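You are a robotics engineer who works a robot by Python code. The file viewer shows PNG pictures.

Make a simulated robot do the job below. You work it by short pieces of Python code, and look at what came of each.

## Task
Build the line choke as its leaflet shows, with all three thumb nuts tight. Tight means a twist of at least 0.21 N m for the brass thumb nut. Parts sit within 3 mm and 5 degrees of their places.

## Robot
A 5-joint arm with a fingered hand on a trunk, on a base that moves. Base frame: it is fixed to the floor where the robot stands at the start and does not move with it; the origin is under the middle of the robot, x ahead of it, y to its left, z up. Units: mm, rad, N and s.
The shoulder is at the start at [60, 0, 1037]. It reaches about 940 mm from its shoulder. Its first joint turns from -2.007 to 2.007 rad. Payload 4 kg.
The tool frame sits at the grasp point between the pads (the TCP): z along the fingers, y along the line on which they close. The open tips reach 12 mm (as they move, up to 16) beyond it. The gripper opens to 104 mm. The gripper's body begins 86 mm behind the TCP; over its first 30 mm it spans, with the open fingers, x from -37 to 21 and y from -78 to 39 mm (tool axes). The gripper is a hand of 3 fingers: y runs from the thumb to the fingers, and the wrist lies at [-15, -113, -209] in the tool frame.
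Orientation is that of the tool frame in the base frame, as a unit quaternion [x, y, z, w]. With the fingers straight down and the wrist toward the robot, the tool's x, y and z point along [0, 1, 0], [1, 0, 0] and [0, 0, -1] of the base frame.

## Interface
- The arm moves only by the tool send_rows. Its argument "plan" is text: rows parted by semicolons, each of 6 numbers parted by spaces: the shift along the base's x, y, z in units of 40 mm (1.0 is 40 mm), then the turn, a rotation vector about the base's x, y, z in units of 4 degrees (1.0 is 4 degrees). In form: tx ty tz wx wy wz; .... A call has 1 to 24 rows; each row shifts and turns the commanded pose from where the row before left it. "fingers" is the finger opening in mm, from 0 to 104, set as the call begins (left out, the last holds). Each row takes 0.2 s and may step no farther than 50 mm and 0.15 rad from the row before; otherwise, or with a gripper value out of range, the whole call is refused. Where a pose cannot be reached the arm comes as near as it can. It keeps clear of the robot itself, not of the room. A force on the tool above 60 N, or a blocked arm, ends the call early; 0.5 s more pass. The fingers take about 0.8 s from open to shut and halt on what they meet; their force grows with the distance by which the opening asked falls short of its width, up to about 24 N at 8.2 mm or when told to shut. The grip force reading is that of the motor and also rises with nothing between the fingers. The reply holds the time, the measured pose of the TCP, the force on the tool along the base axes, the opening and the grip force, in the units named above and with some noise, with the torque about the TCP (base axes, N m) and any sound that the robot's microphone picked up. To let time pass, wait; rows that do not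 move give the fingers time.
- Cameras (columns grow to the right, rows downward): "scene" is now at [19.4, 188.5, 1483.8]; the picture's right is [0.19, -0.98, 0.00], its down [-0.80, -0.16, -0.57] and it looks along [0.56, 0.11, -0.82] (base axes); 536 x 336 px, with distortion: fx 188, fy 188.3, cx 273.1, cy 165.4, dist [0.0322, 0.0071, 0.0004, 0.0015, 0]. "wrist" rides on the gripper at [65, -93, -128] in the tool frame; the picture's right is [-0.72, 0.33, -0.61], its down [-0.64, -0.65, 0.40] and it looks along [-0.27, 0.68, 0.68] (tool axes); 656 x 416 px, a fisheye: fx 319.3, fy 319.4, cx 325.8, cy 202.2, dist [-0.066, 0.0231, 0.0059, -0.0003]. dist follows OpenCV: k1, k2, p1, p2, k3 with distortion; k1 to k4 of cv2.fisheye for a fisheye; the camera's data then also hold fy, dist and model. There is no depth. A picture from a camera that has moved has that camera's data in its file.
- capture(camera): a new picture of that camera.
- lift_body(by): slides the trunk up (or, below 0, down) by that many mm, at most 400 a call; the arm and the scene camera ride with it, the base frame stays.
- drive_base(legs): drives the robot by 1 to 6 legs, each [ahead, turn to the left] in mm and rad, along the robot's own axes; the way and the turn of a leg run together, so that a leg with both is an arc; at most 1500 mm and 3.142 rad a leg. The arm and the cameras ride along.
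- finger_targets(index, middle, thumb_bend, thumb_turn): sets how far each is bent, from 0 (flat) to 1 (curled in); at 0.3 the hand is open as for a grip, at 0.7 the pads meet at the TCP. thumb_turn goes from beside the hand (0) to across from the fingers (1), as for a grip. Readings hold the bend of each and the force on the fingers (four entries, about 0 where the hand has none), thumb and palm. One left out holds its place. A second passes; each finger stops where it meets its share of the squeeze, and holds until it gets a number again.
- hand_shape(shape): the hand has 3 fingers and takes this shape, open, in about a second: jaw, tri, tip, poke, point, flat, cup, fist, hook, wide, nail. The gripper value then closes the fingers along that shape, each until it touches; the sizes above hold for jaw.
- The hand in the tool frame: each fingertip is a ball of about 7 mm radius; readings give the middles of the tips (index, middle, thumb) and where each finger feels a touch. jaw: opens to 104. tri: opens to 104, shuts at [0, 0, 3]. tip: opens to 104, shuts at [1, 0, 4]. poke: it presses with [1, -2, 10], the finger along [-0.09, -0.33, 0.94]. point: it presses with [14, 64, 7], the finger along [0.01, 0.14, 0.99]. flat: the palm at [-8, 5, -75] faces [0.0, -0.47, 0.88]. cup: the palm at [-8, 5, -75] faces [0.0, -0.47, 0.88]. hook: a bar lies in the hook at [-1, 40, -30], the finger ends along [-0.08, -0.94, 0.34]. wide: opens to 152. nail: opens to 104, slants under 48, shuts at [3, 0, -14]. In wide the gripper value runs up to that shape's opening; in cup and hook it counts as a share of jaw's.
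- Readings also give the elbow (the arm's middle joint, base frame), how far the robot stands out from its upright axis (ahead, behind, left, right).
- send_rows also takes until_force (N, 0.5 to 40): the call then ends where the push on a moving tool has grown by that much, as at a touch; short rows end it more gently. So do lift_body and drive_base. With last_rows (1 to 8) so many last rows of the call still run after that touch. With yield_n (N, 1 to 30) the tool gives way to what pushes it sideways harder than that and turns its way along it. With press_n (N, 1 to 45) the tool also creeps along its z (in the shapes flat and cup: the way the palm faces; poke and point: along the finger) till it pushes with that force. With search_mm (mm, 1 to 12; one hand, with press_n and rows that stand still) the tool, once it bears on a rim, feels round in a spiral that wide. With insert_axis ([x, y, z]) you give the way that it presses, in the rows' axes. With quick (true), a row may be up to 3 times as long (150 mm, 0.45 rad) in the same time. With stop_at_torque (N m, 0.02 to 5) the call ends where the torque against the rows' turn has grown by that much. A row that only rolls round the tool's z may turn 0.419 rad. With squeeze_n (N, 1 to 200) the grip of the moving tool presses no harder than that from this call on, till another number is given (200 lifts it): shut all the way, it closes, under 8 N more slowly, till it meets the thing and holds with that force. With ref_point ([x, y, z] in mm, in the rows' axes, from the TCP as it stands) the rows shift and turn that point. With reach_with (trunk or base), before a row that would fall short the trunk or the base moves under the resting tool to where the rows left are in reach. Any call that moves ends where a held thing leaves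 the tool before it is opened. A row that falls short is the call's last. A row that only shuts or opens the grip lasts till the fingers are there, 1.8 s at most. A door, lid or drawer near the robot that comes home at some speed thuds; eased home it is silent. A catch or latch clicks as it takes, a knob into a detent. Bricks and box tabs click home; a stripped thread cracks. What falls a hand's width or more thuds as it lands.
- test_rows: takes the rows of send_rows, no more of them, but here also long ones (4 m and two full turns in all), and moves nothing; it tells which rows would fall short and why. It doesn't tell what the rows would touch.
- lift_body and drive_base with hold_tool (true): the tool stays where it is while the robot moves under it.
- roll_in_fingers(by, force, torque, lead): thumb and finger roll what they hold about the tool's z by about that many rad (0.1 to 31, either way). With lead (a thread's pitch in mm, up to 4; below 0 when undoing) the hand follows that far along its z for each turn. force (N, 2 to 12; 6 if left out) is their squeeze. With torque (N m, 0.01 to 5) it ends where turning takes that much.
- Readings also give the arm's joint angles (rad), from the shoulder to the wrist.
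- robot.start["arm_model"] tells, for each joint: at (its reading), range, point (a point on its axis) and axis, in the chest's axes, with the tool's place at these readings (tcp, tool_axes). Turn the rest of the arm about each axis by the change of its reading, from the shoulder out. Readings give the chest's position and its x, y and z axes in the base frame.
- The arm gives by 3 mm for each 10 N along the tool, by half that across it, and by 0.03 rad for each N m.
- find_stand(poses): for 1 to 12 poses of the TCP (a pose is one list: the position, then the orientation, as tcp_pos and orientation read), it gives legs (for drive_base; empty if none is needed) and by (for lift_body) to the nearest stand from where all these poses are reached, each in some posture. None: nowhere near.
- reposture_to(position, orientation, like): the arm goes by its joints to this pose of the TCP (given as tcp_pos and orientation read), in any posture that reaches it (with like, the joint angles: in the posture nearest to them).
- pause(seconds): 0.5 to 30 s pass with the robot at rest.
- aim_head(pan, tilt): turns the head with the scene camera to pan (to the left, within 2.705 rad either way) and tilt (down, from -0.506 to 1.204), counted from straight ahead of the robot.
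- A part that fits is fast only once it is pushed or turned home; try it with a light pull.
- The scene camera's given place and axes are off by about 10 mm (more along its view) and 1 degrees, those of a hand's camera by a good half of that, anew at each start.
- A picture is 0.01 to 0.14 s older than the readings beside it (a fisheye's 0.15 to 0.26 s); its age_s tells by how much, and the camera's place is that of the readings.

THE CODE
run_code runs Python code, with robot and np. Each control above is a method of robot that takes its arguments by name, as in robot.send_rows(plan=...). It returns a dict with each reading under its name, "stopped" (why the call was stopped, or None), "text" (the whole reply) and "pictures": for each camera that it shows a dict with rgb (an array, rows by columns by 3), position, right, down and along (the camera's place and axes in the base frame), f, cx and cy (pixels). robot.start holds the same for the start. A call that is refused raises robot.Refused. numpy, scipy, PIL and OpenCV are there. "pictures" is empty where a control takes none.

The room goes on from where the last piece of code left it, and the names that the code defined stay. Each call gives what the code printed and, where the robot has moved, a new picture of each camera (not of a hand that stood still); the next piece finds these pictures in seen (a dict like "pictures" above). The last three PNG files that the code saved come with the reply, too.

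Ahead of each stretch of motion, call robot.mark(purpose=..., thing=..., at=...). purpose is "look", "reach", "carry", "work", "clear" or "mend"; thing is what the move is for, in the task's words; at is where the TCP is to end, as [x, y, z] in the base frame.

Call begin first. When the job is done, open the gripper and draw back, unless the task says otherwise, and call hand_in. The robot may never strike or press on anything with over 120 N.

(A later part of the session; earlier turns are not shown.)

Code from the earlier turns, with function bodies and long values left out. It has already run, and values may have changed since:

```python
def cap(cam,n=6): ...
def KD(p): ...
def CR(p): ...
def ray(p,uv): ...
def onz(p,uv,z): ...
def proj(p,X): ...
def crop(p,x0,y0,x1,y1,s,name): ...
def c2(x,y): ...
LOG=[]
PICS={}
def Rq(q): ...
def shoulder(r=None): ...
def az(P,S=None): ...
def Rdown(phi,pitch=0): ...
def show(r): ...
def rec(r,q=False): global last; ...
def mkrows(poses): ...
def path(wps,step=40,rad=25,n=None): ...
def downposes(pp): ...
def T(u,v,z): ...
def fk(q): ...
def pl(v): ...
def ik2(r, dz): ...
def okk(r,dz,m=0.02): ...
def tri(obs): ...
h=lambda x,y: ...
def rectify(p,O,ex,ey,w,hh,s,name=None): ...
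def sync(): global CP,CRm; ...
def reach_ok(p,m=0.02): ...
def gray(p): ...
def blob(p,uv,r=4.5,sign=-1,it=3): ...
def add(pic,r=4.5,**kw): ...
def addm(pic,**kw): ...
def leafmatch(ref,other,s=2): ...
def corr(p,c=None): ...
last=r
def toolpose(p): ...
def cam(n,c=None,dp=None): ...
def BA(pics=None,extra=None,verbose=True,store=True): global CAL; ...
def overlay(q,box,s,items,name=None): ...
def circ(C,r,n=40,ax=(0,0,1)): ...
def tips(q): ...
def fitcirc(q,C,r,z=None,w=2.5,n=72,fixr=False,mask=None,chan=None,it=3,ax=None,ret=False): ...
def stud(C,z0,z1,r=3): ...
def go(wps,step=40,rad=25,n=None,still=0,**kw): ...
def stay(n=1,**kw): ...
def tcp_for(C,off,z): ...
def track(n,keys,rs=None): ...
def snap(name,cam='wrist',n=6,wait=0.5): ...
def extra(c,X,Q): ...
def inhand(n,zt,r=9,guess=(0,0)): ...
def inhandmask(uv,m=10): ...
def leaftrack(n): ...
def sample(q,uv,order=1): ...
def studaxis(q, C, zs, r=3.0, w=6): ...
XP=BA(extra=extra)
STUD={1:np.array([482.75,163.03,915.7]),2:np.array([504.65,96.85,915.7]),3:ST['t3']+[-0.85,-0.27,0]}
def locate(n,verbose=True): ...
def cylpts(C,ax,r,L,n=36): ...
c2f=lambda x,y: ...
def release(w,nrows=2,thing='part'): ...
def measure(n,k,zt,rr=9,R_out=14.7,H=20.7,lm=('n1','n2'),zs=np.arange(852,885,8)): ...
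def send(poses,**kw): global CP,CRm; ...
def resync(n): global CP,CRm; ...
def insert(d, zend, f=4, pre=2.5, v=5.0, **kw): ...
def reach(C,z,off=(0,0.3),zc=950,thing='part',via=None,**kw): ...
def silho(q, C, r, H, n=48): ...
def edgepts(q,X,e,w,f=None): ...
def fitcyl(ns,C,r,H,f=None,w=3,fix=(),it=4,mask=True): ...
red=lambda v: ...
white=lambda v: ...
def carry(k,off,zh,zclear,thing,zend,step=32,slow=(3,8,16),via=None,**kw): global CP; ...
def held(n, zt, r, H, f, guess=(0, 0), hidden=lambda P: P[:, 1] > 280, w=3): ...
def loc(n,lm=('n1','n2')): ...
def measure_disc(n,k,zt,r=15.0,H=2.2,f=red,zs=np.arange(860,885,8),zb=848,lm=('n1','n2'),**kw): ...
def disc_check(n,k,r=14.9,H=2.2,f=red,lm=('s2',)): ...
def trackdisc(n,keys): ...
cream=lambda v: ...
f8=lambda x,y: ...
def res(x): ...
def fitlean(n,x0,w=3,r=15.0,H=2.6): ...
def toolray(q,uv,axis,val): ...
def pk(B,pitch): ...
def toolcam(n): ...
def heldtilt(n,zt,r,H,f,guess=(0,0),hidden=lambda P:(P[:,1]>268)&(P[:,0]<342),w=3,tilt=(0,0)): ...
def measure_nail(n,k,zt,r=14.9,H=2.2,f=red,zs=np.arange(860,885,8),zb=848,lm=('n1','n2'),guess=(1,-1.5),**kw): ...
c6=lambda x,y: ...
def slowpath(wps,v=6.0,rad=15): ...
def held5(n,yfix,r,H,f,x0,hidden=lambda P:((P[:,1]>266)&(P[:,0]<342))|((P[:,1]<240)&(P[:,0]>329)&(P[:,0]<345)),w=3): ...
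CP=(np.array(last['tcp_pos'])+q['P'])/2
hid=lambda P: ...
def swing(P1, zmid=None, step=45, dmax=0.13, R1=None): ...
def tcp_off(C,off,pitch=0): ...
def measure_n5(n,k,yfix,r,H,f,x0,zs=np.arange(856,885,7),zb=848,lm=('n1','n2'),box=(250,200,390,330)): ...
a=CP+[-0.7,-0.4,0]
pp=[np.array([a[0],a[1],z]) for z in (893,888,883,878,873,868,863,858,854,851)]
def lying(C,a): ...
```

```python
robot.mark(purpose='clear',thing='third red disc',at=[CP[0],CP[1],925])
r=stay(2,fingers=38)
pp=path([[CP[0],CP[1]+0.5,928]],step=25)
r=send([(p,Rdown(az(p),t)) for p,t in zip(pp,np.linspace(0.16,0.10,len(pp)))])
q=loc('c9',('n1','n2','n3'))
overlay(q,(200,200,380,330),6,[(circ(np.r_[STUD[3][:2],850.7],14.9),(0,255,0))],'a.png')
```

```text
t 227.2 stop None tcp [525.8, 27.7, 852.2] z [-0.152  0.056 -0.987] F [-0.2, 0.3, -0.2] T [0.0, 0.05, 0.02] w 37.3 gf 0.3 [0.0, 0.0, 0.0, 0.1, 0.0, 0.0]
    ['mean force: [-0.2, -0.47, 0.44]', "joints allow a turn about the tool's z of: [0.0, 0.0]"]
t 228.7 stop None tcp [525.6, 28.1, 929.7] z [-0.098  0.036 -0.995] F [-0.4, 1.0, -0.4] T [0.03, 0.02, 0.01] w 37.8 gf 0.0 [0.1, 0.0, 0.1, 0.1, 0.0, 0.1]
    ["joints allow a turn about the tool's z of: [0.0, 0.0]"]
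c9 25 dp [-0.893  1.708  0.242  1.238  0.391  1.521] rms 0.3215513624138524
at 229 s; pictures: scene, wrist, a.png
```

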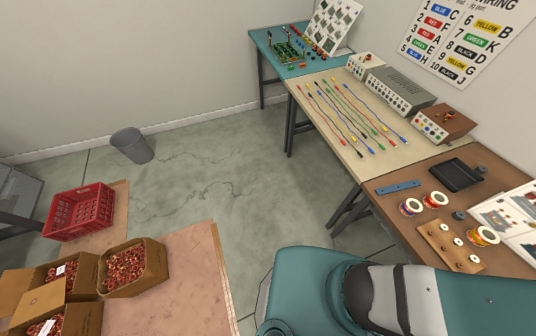

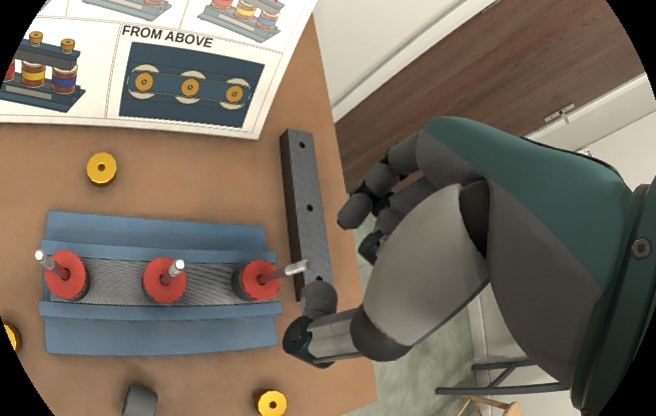

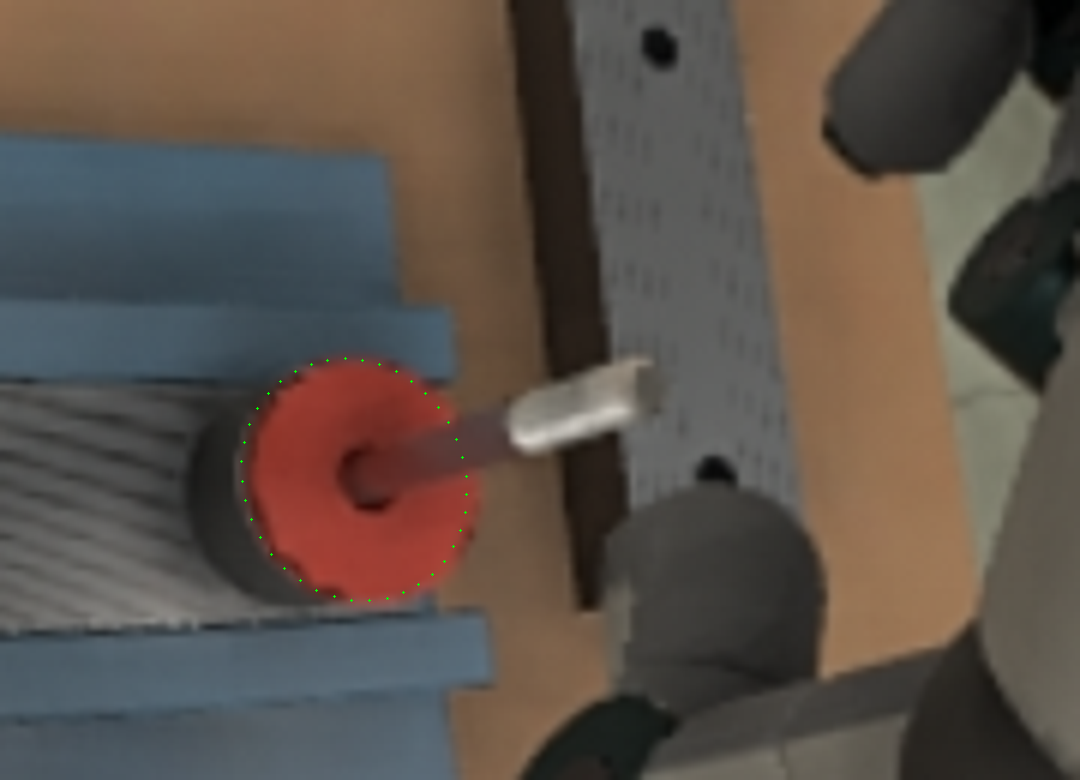

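```python
resync('c9')
FS=np.array([407.6,94.5]); A=np.array([np.cos(np.radians(84)),np.sin(np.radians(84))])
def ballpos(s,z):  # s from the pivot edge along the push
    xy=FS-A*10.35-A*s; return np.array([xy[0],xy[1],801+z])
B0=ballpos(-33,20.0); G,Rg=tcp_off(B0,[3,-0.3,-14.5])
print(G)
robot.mark(purpose='mend',thing='fallen slug',at=list(G))
pp=path([[440,92,925],[G[0],G[1]+3,860],G+[0,0,10]],step=36,rad=35)+[G+[0,0,3],G]
assert all(reach_ok(p,0.005) for p in pp)
pit=np.r_[np.linspace(0.08,0,5),np.zeros(len(pp))]
r=send([(p,Rdown(az(p),t)) for p,t in zip(pp,pit)],fingers=3,squeeze_n=8)
print(last['fingertips'])
q=loc('d0',('n1','n2','n3','w3'))
overlay(q,(260,190,420,330),7,lying(FS,np.radians(84)),'a.png')
print(q['P']-CP)
```

```text
[409.542 114.041 806.5  ]
t 231.0 stop None tcp [408.9, 112.5, 805.3] z [ 0.001 -0.002 -1.   ] F [0.1, -0.2, 0.3] T [-0.02, -0.03, -0.01] w 4.9 gf 0.0 [0.0, 0.0, 0.1, 0.1, 0.1, 0.0]
    ["joints allow a turn about the tool's z of: [0.0, 0.0]"]
[[3.8, 8.6, -13.7], [-9.8, -4.4, -46.6], [3.0, -10.4, -14.7]]
d0 3 dp [-0.296  1.08   1.72  -0.722 -2.021  1.093] rms 1.1353189873910263
[-0.258 -0.369  0.171]
at 231 s; pictures: scene, wrist, a.png
```

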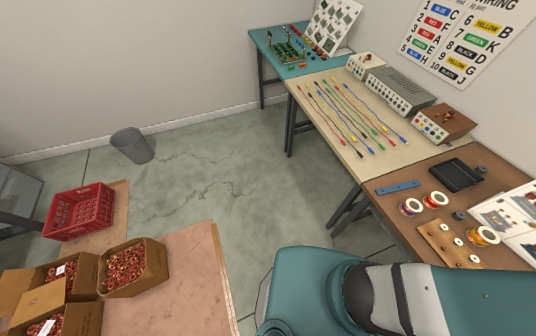

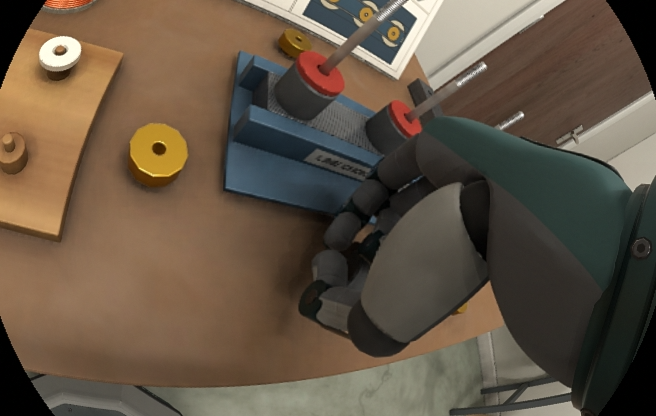

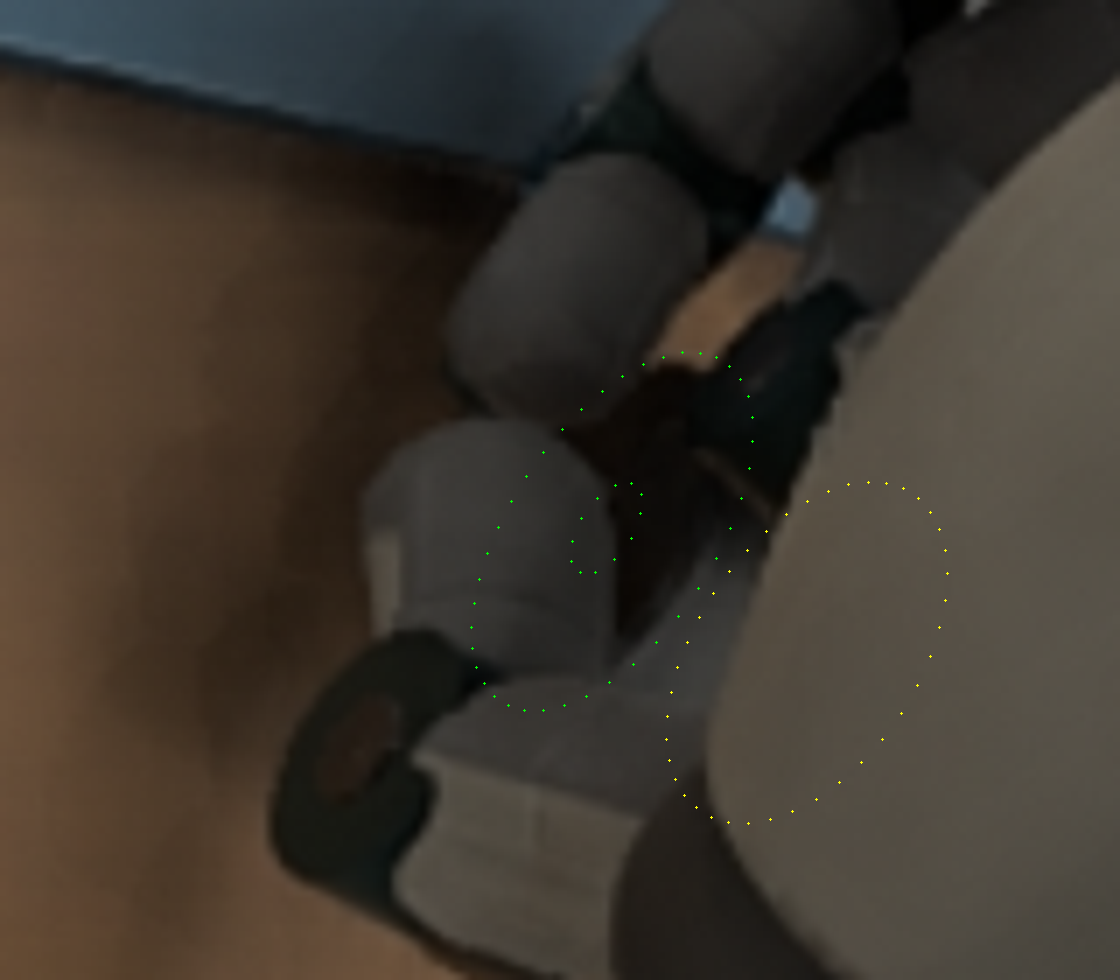

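```python
pts=[(-29.5,21.5)]
for th in np.radians([0,8,17,27,37,47,54]):
    h=23.0-6.8*th*0.8; s=-20.7*np.cos(th)+h*np.sin(th); z=20.7*np.sin(th)+h*np.cos(th)
    pts.append((s-6.8*np.cos(th),z+6.8*np.sin(th)))
print(np.array(pts))
poses=[tcp_off(ballpos(s,z),[3.4,-0.8,-14.2]) for s,z in pts]
e=poses[-1][0]; poses+=[(e+[0,0,4],poses[-1][1]),(e+[0,2,18],poses[-1][1]),(e+[0,4,36],poses[-1][1]),(e+[0,4,44],poses[-1][1])]
robot.mark(purpose='mend',thing='fallen slug',at=list(e))
r=send(poses)
q=loc('d1',('n1','n2','w3'))
crop(PICS['d1'],230,190,420,340,6,'a.png')
```

```text
[[-29.5    21.5  ]
 [-27.5    23.   ]
 [-24.137  25.851]
 [-20.046  28.492]
 [-15.225  30.694]
 [-10.235  32.113]
 [ -5.197  32.755]
 [ -1.705  32.753]]
t 233.9 stop None tcp [406.7, 85.0, 862.4] z [ 0.006  0.002 -1.   ] F [-0.7, -1.5, -0.4] T [-0.01, 0.03, 0.01] w 4.9 gf 0.1 [0.0, 0.0, 0.0, 0.0, 0.0, 0.0]
    ["joints allow a turn about the tool's z of: [0.0, 0.0]"]
d1 8 dp [-0.813  0.519 -0.407 -1.131 -0.113  1.385] rms 0.6140274536757677
at 234 s; pictures: scene, wrist, a.png
```

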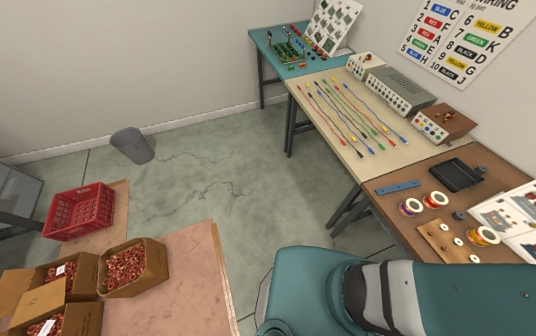

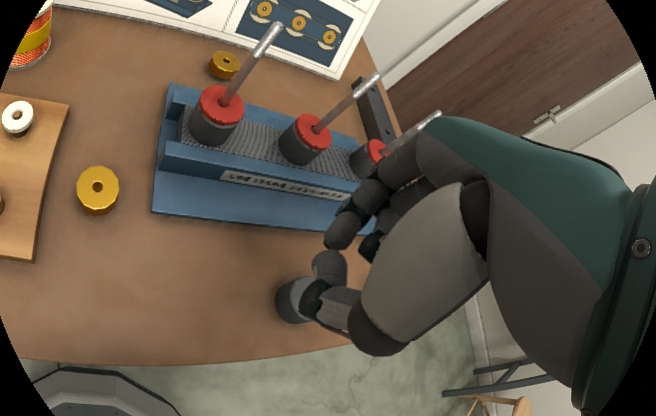

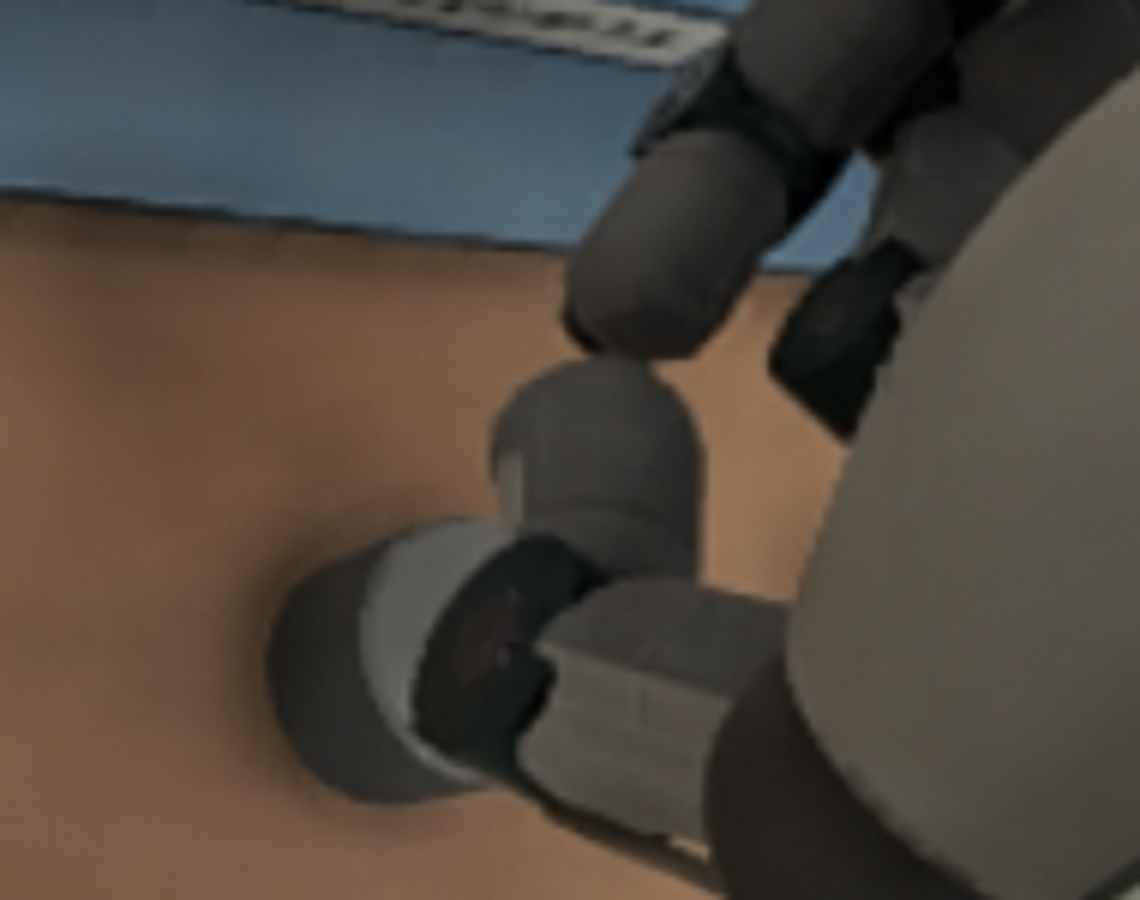

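```python
robot.mark(purpose='reach',thing='slug',at=[402,72,815.7])
r=robot.hand_shape(shape='tri'); rec(r)
q=loc('d2',('n1','n2','w3'))
C0=onz(q,np.array([310,300.]),821.7); print(C0)
crop(PICS['d2'],250,240,370,340,8,'a.png')
```

```text
t 234.8 stop None tcp [406.8, 84.9, 862.2] z [ 0.006  0.002 -1.   ] F [-0.4, 0.1, 0.6] T [0.01, 0.01, 0.0] w 95.5 gf 0.0 [0.1, 0.0, 0.0, 0.1, 0.0, 0.0]
d2 8 dp [-0.972  0.466 -0.247 -1.034 -0.211  1.41 ] rms 0.6013730297160537
[399.036  63.804 821.7  ]
at 236 s; pictures: scene, wrist, a.png
```

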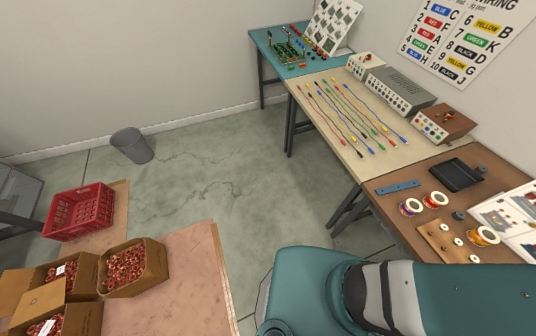

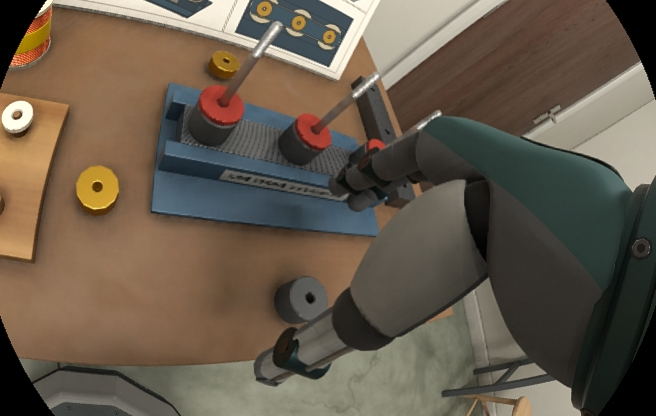

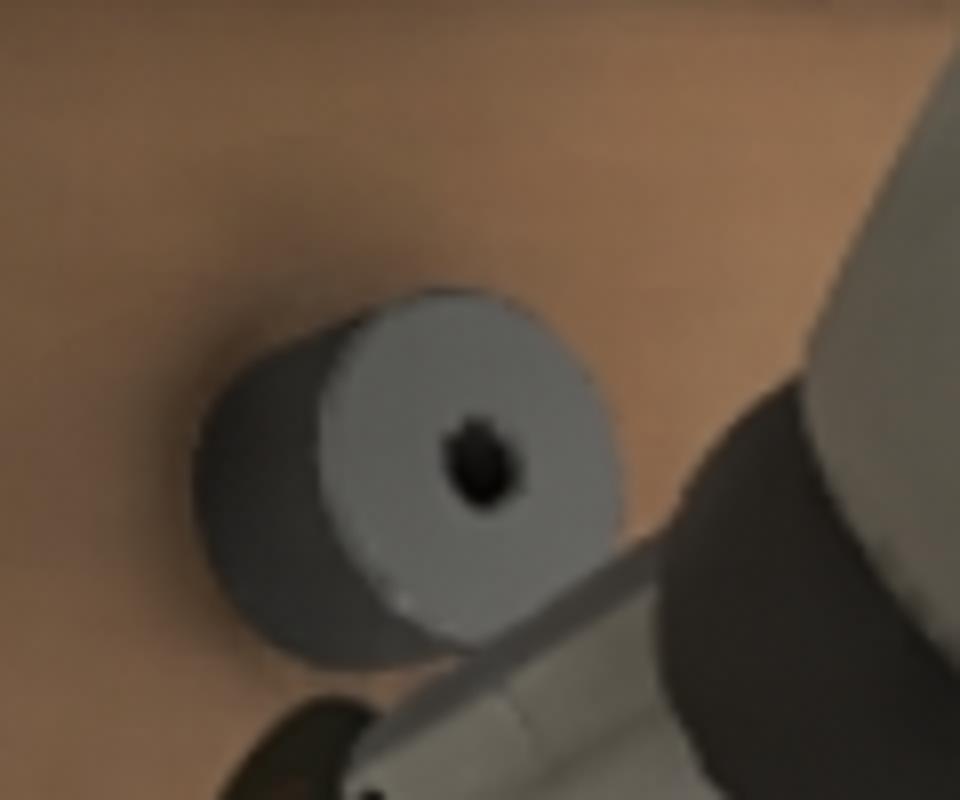

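```python
q=cam('d2'); C0=onz(q,np.array([309.8,297.7]),821.7)
x,m,nn=fitcyl(['d2'],C0,14.7,20.7,fix=(2,3,4),mask=False); print(C0,x,m,nn)
Cs=x[:3]; G=tcp_for(Cs,(0,0.3),815.7); print(G,q['P'],CP,np.hypot(*(G-shoulder())[:2]))
robot.mark(purpose='reach',thing='slug',at=list(G))
pp=path([[G[0]+1,G[1]+2,845],G+[0,0,8]],step=16,rad=10)+[G+[0,0,3],G,G]
assert all(reach_ok(p,0.005) for p in pp)
r=send(downposes(pp),fingers=45)
q=loc('d3',('n1','n2','w3'))
t,uv=inhand('d3',-6.0); print(t,q['P']-CP)
crop(PICS['d3'],250,200,400,340,6,'a.png')
```

```text
[400.519  64.151 821.7  ] [400.515  64.416 821.7    14.7    20.7  ] 0.1471558761234899 51
[400.234  64.522 815.7  ] [406.115  85.908 861.995] [406.401  86.422 863.553] 421.72872345976157
t 237.5 stop None tcp [401.0, 63.4, 815.9] z [ 0.002 -0.003 -1.   ] F [-0.2, 0.5, -0.7] T [-0.02, 0.0, 0.02] w 44.7 gf 0.1 [0.0, 0.1, 0.0, 0.0, 0.0, 0.0]
    ["joints allow a turn about the tool's z of: [0.0, 0.0]"]
d3 1 dp [-0.24   1.223  0.418  0.388 -0.039  0.337] rms 0.05550326375439457
[ 0.542 -0.022 -6.   ] [ 0.366 -0.401  0.541]
at 238 s; pictures: scene, wrist, a.png
```

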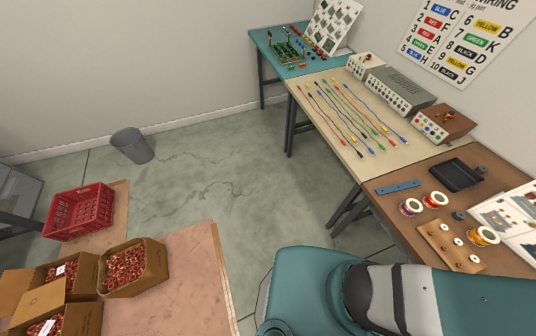

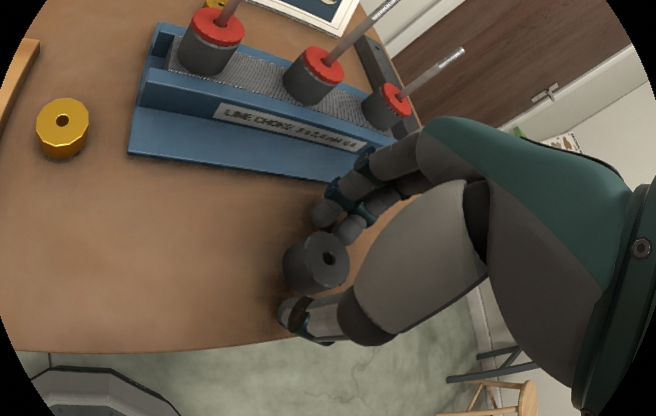

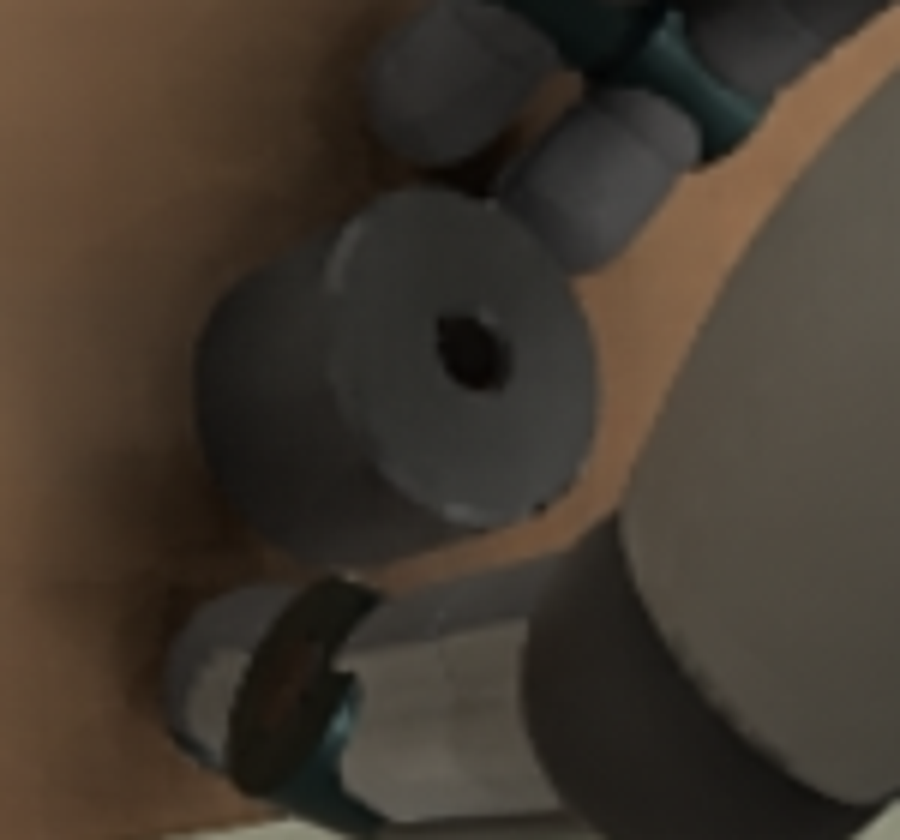

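```python
r=stay(1,fingers=0,squeeze_n=14)
print(last['fingertips'],last['touch'])
snap('d4',wait=0.3); t,uv=inhand('d4',-6.0); print(t)
assert 25<last['width']<32
r=carry(3,(t[0],t[1]),935,945,'slug',865.4)
print(last['touch'])
d=measure('d5',3,-6.0,zs=np.arange(856,885,7))
```

```text
t 239.2 stop None tcp [400.8, 63.6, 815.7] z [ 0.004 -0.002 -1.   ] F [0.6, 0.3, -0.6] T [-0.01, -0.02, -0.01] w 22.4 gf 10.8 [3.5, 5.1, 0.0, 0.0, 9.0, 0.1]
    ['mean force: [-0.01, 0.18, 0.17]', 'touch: [[6.3, 12.8, 3.9], [-7.9, 13.7, 3.9], [-0.8, -14.5, 2.8]]', "joints allow a turn about the tool's z of: [0.0, 0.0]"]
[[9.5, 16.5, 4.2], [-8.9, 18.5, 3.8], [0.1, -18.9, 2.4]] [[6.3, 12.8, 3.9], [-7.9, 13.7, 3.9], [-0.8, -14.5, 2.8]]
[-0.506 -0.014 -6.   ]
Traceback (most recent call last):
  File "code113", line 4, in <module>
    assert 25<last['width']<32
           ^^^^^^^^^^^^^^^^^^^
AssertionError
at 239 s; pictures: scene, wrist
```

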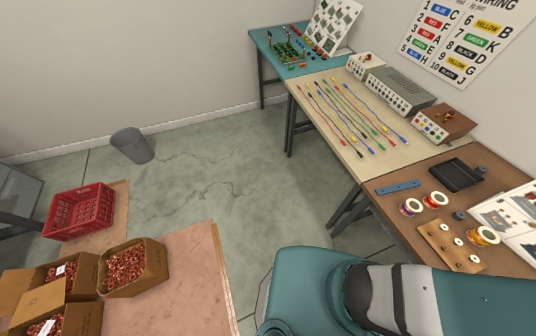

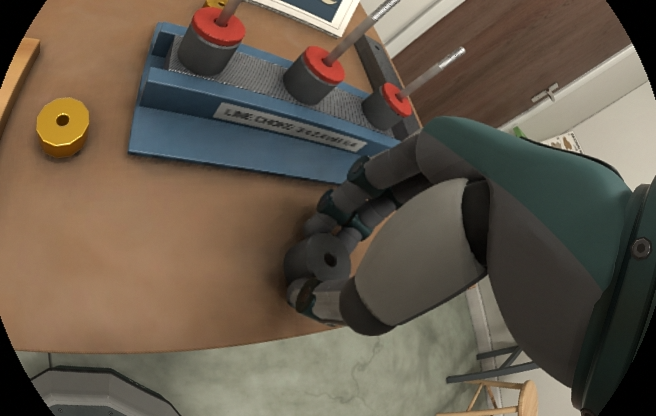

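```python
print([(l['width'],l['gripper_force']) for l in LOG if l.get('shape')=='tri' and l['gripper_force']>9][:12])
r=carry(3,(t[0],t[1]),935,945,'slug',865.4)
print(last['touch'])
d=measure('d5',3,-6.0,zs=np.arange(856,885,7))
```

```text
[(24.5, 10.6), (22.7, 13.8), (22.7, 14.2), (22.7, 13.7), (23.6, 14.3), (25.5, 14.0), (22.4, 14.2), (23.8, 14.4), (24.0, 13.7), (24.8, 9.7), (20.9, 14.3), (20.9, 13.8)]
t 242.4 stop None tcp [528.8, 28.4, 932.3] z [ 0.006 -0.001 -1.   ] F [-0.1, 0.3, -0.5] T [0.01, 0.02, -0.01] w 21.5 gf 14.0 [5.3, 7.2, 0.0, 0.0, 12.2, 0.0]
    ['mean force: [-0.11, 0.09, -0.92]', 'touch: [[6.7, 12.4, 3.7], [-7.9, 13.9, 3.8], [-1.0, -12.7, 2.5]]', "joints allow a turn about the tool's z of: [0.0, 0.0]"]
[[6.7, 12.4, 3.7], [-7.9, 13.9, 3.8], [-1.0, -12.7, 2.5]]
d5 26 dp [-0.659  0.663 -0.017  0.442  0.404  0.62 ] rms 0.29444182449201134
in hand [-0.464 -0.071 -6.   ] outer [-0.354 -0.194 -6.   ] 14.591106156744226 34 P-CP [ 1.013 -1.201 -2.253]
stud lateral [-1.3  -0.1  -0.15 -0.25 -0.2 ]
to go [-0.991  1.086 -2.347]
at 242 s; pictures: scene, wrist, a.png
```

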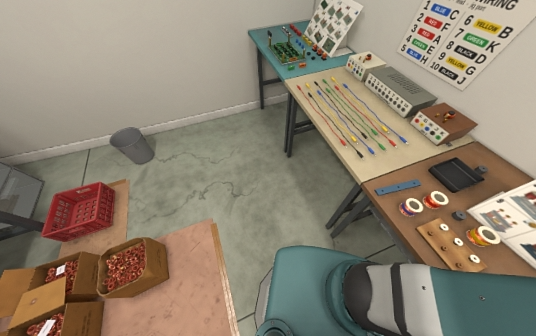

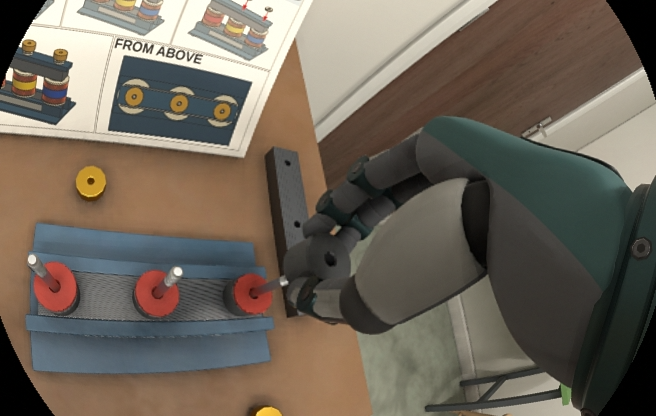

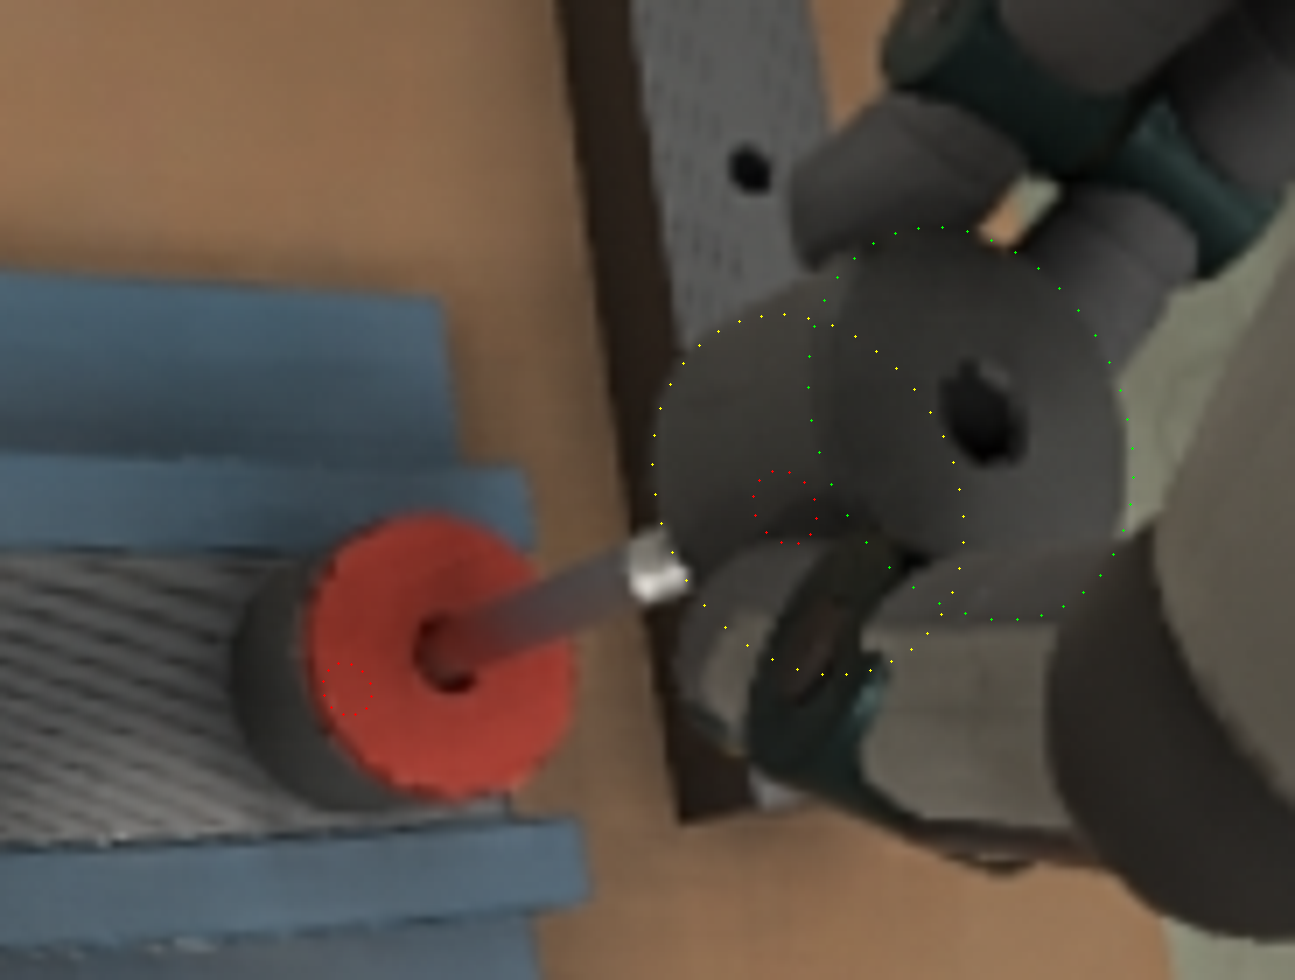

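```python
r=insert(d,864.5,f=6,pre=2.0,v=6.0)
print(last['touch'])
```

```text
t 246.4 stop stopped in row 15: the force on the tool changed by as much as was asked; the commanded pose now lies on the row's line, as far along as the tool got tcp [526.8, 31.9, 869.4] z [ 0.007  0.    -1.   ] F [0.8, 0.7, 1.5] T [-0.03, 0.0, -0.03] w 21.8 gf 14.3 [5.4, 8.2, 0.0, 0.0, 13.3, 0.1]
    ['touch: [[6.5, 12.0, 3.6], [-8.0, 13.9, 4.2], [-0.8, -14.3, 3.3]]', "joints allow a turn about the tool's z of: [0.0, 0.0]", "stopped in row 15: the force on the tool changed by as much as was asked; the commanded pose now lies on the row's line, as far along as the tool got"]
[[6.5, 12.0, 3.6], [-8.0, 13.9, 4.2], [-0.8, -14.3, 3.3]]
at 246 s; pictures: scene, wrist
```

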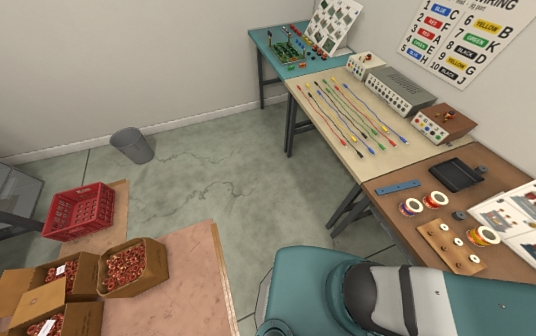

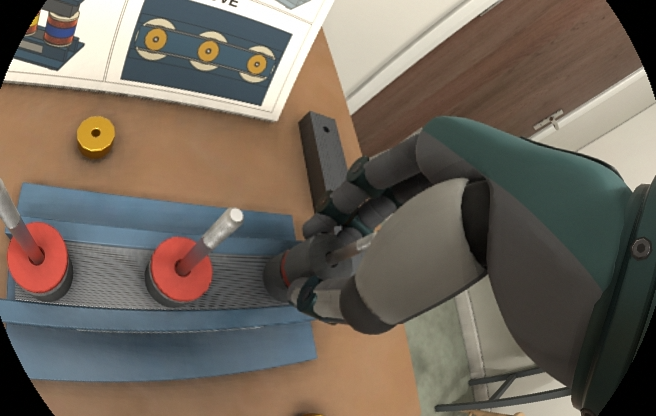

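```python
q=loc('d6',('n1',))
print(q['P'],CP)
t,uv=inhand('d6',-6.0); print(t)
S=STUD[3][:2]
overlay(q,(240,210,380,330),8,[(circ(np.r_[S,827],14.7),(0,255,0)),(circ(np.r_[S,847.7],14.7),(255,255,0)),(circ(np.r_[S,850.7],14.7),(0,255,255)),(circ(np.r_[S,871.4],14.7),(255,0,255))],'a.png')
crop(PICS['d6'],240,210,380,330,8,'b.png')
```

```text
d6 11 dp [-1.307 -0.369 -0.356 -0.228  0.201  0.534] rms 0.4858608829240713
[525.628  31.903 868.623] [525.625  32.186 869.4  ]
[ 1.553  3.345 -6.   ]
at 246 s; pictures: a.png, b.png
```

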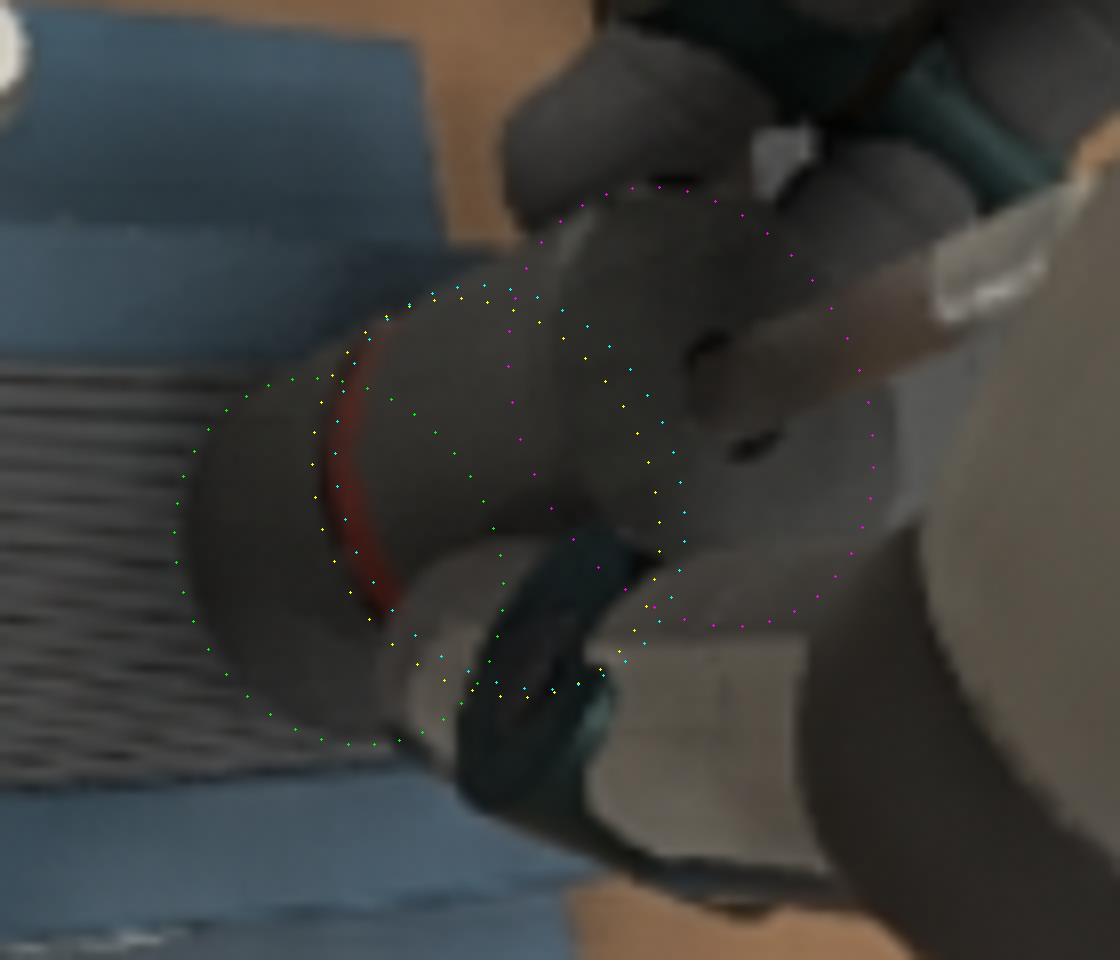

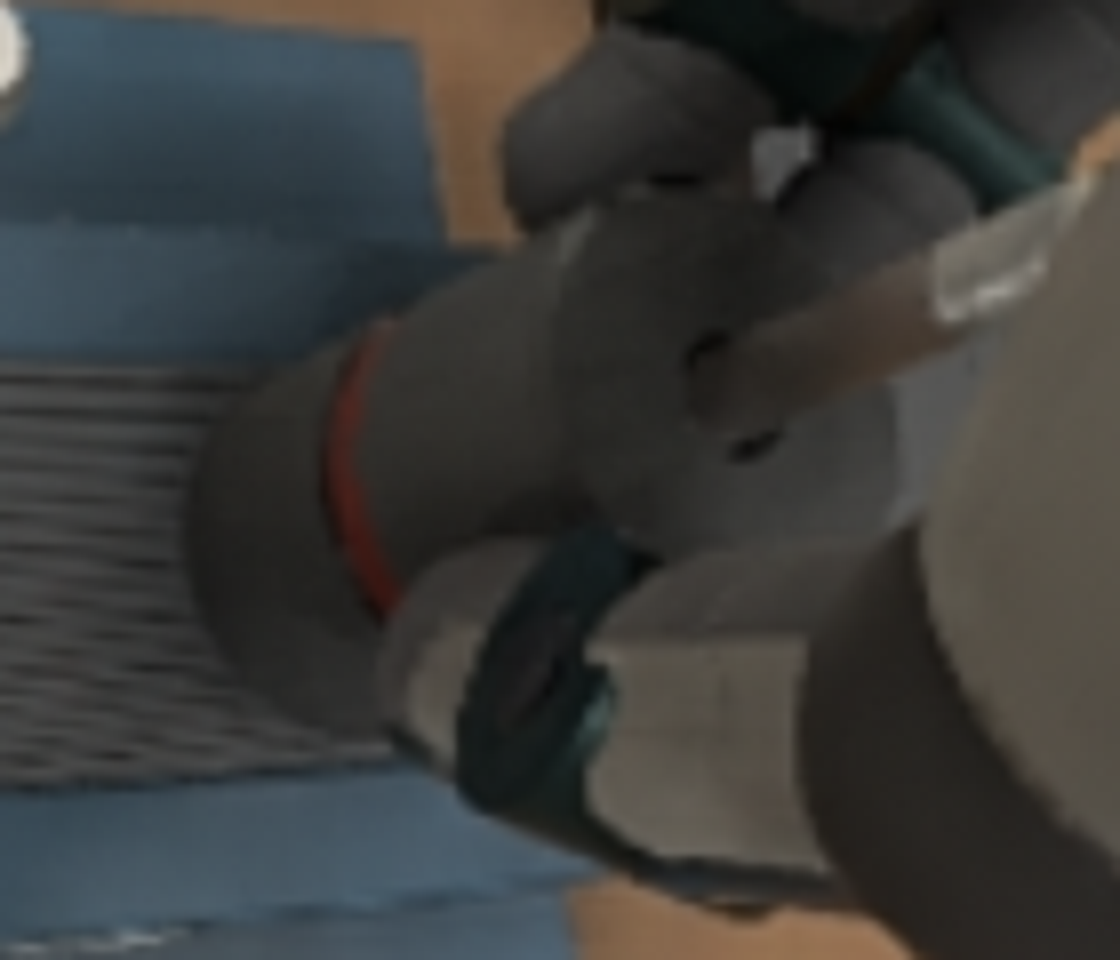

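```python
r=release(45,2,'slug')
print(XP['s2'])
C=XP['s2'].copy(); G=tcp_for(C,(0,0.3),815.7)
robot.mark(purpose='reach',thing='slug',at=list(G))
pp=path([[CP[0],CP[1],948],[490,230,948],[G[0],G[1],925],G+[0,0,50]],step=44,rad=28)
print(len(pp)); assert all(reach_ok(p,0.005) for p in pp)
r=send(downposes(pp))
q=loc('d7',('w1','w2','w3'))
C0=onz(q,blob(PICS['d7'],proj(q,XP['s2']),8),821.7); print(C0,q['P']-CP)
overlay(q,(200,200,380,340),6,[(circ(np.r_[C[:2],821.7],14.7),(0,255,0)),(circ(np.r_[C[:2],801],14.7),(255,255,0))],'a.png')
```

```text
t 247.8 stop None tcp [526.7, 31.9, 869.3] z [ 0.004  0.001 -1.   ] F [0.5, -0.6, 0.0] T [0.03, 0.02, 0.01] w 44.8 gf 0.0 [0.1, 0.1, 0.1, 0.0, 0.1, 0.0]
    ['mean force: [0.44, -0.14, 0.37]', "joints allow a turn about the tool's z of: [0.0, 0.0]"]
[476.496 417.185 822.258]
14
t 251.0 stop None tcp [476.5, 417.6, 863.4] z [-0.001 -0.002 -1.   ] F [0.1, -0.7, 0.1] T [0.0, 0.0, 0.01] w 44.6 gf 0.1 [0.0, 0.0, 0.0, 0.0, 0.0, 0.0]
    ["joints allow a turn about the tool's z of: [0.0, 0.0]"]
d7 10 dp [ 0.563 -0.956  2.155 -2.555 -2.06  -0.109] rms 0.3248173741433748
[476.03  417.901 821.7  ] [ 0.019 -1.074 -0.221]
at 251 s; pictures: scene, wrist, a.png
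```

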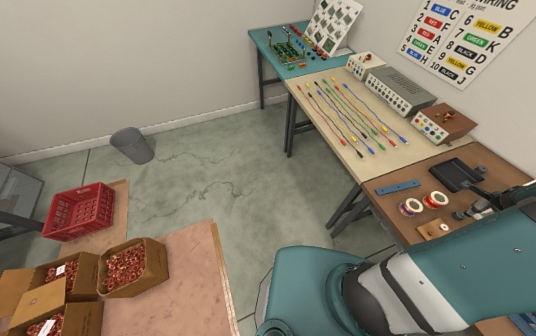

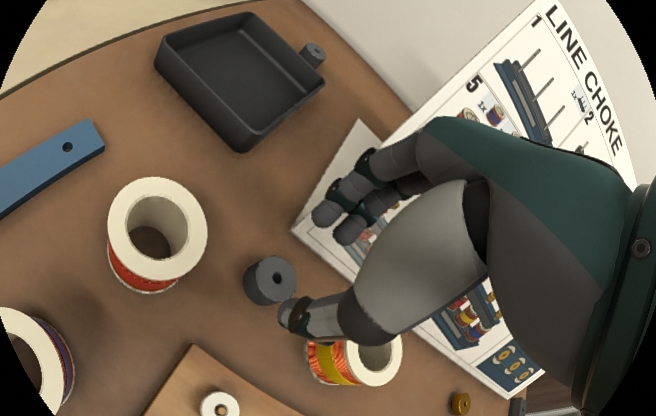

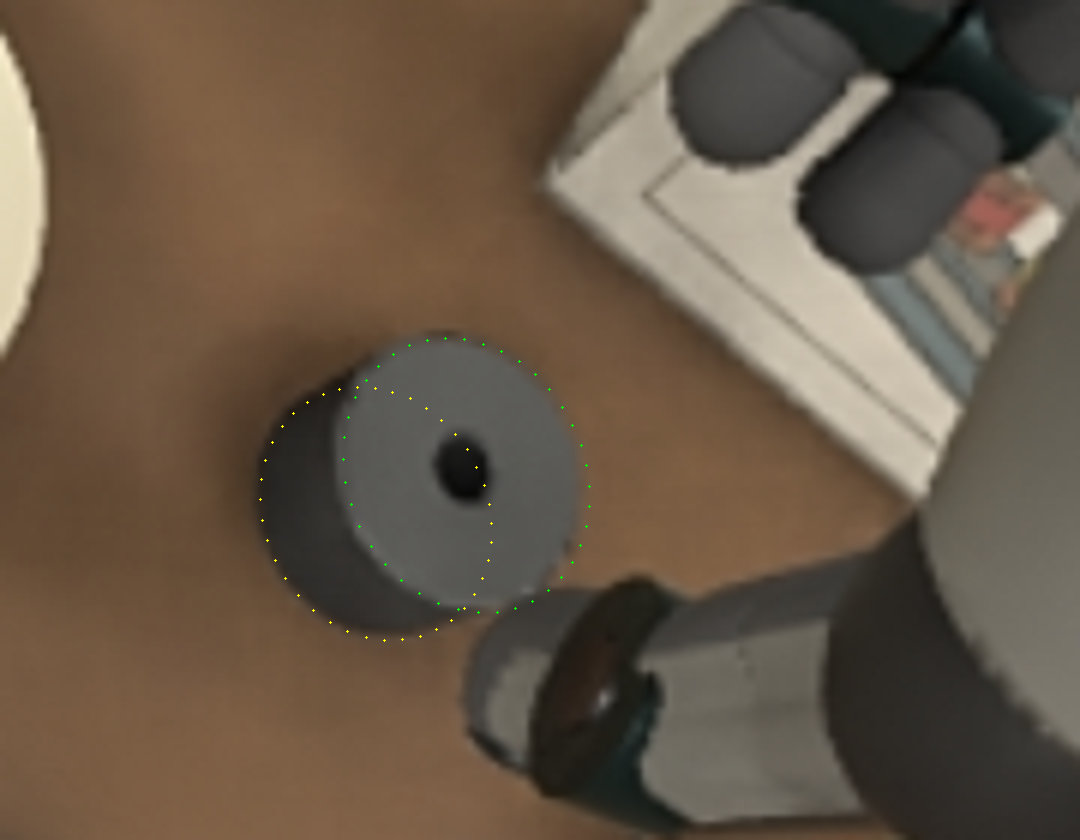

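```python
G=CP+[-0.3,1.2,0]; G[2]=817.2
pp=path([G+[0,0,8]],step=20)+[G+[0,0,3],G,G]
r=send(downposes(pp))
assert 814<last['tcp_pos'][2]<817
r=stay(1,fingers=0,squeeze_n=14)
snap('d8',wait=0.3); t,uv=inhand('d8',-6.0); print(t)
```

```text
t 252.4 stop None tcp [475.7, 416.0, 816.4] z [ 0.002 -0.001 -1.   ] F [-1.1, 0.4, -0.6] T [0.02, 0.03, 0.01] w 44.6 gf 0.0 [0.0, 0.1, 0.0, 0.0, 0.1, 0.0]
    ["joints allow a turn about the tool's z of: [0.0, 0.0]"]
t 254.1 stop None tcp [475.9, 416.1, 816.5] z [ 0.001  0.002 -1.   ] F [-0.5, 0.2, 0.2] T [0.03, 0.01, 0.02] w 21.5 gf 14.3 [6.2, 6.6, 0.1, 0.0, 11.9, 0.0]
    ['mean force: [0.05, 0.07, 0.05]', 'touch: [[6.9, 14.3, 4.1], [-5.7, 14.9, 3.9], [-1.3, -13.1, 3.3]]', "joints allow a turn about the tool's z of: [0.0, 0.0]"]
[ 0.533  0.856 -6.   ]
at 254 s; pictures: scene, wrist
```

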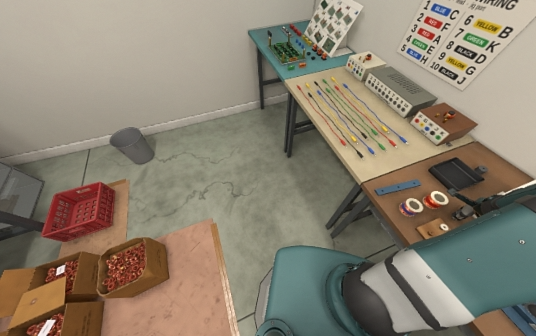

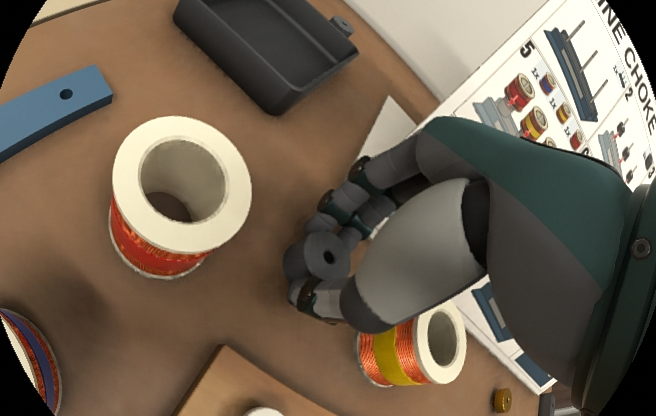

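```python
t,uv=inhand('d8',-5.4)
r=carry(2,(t[0],t[1]),937,948,'slug',867,step=38)
print(last['touch'])
d=measure('d9',2,-5.4,zs=np.arange(856,885,7))
```

```text
t 257.9 stop None tcp [504.8, 96.9, 934.7] z [ 0.004  0.001 -1.   ] F [-0.5, -0.9, -2.1] T [-0.04, -0.01, -0.05] w 21.5 gf 14.0 [6.9, 6.3, 0.0, 0.0, 12.3, 0.0]
    ['mean force: [-0.31, -0.32, -0.97]', 'touch: [[6.8, 14.1, 4.2], [-5.8, 15.1, 3.5], [-0.4, -12.8, 2.5]]', "joints allow a turn about the tool's z of: [0.0, 0.0]"]
[[6.8, 14.1, 4.2], [-5.8, 15.1, 3.5], [-0.4, -12.8, 2.5]]
d9 51 dp [-0.496  0.238  0.067 -0.236 -0.167  1.091] rms 0.24495902630370572
in hand [ 0.915  0.914 -5.4  ] outer [ 0.577  0.757 -5.401] 15.320710306121386 34 P-CP [ 0.995  0.555 -2.657]
stud lateral [-0.1   0.2   0.05  0.05  0.1 ]
to go [-0.714 -1.167 -3.348]
at 258 s; pictures: scene, wrist, a.png
```

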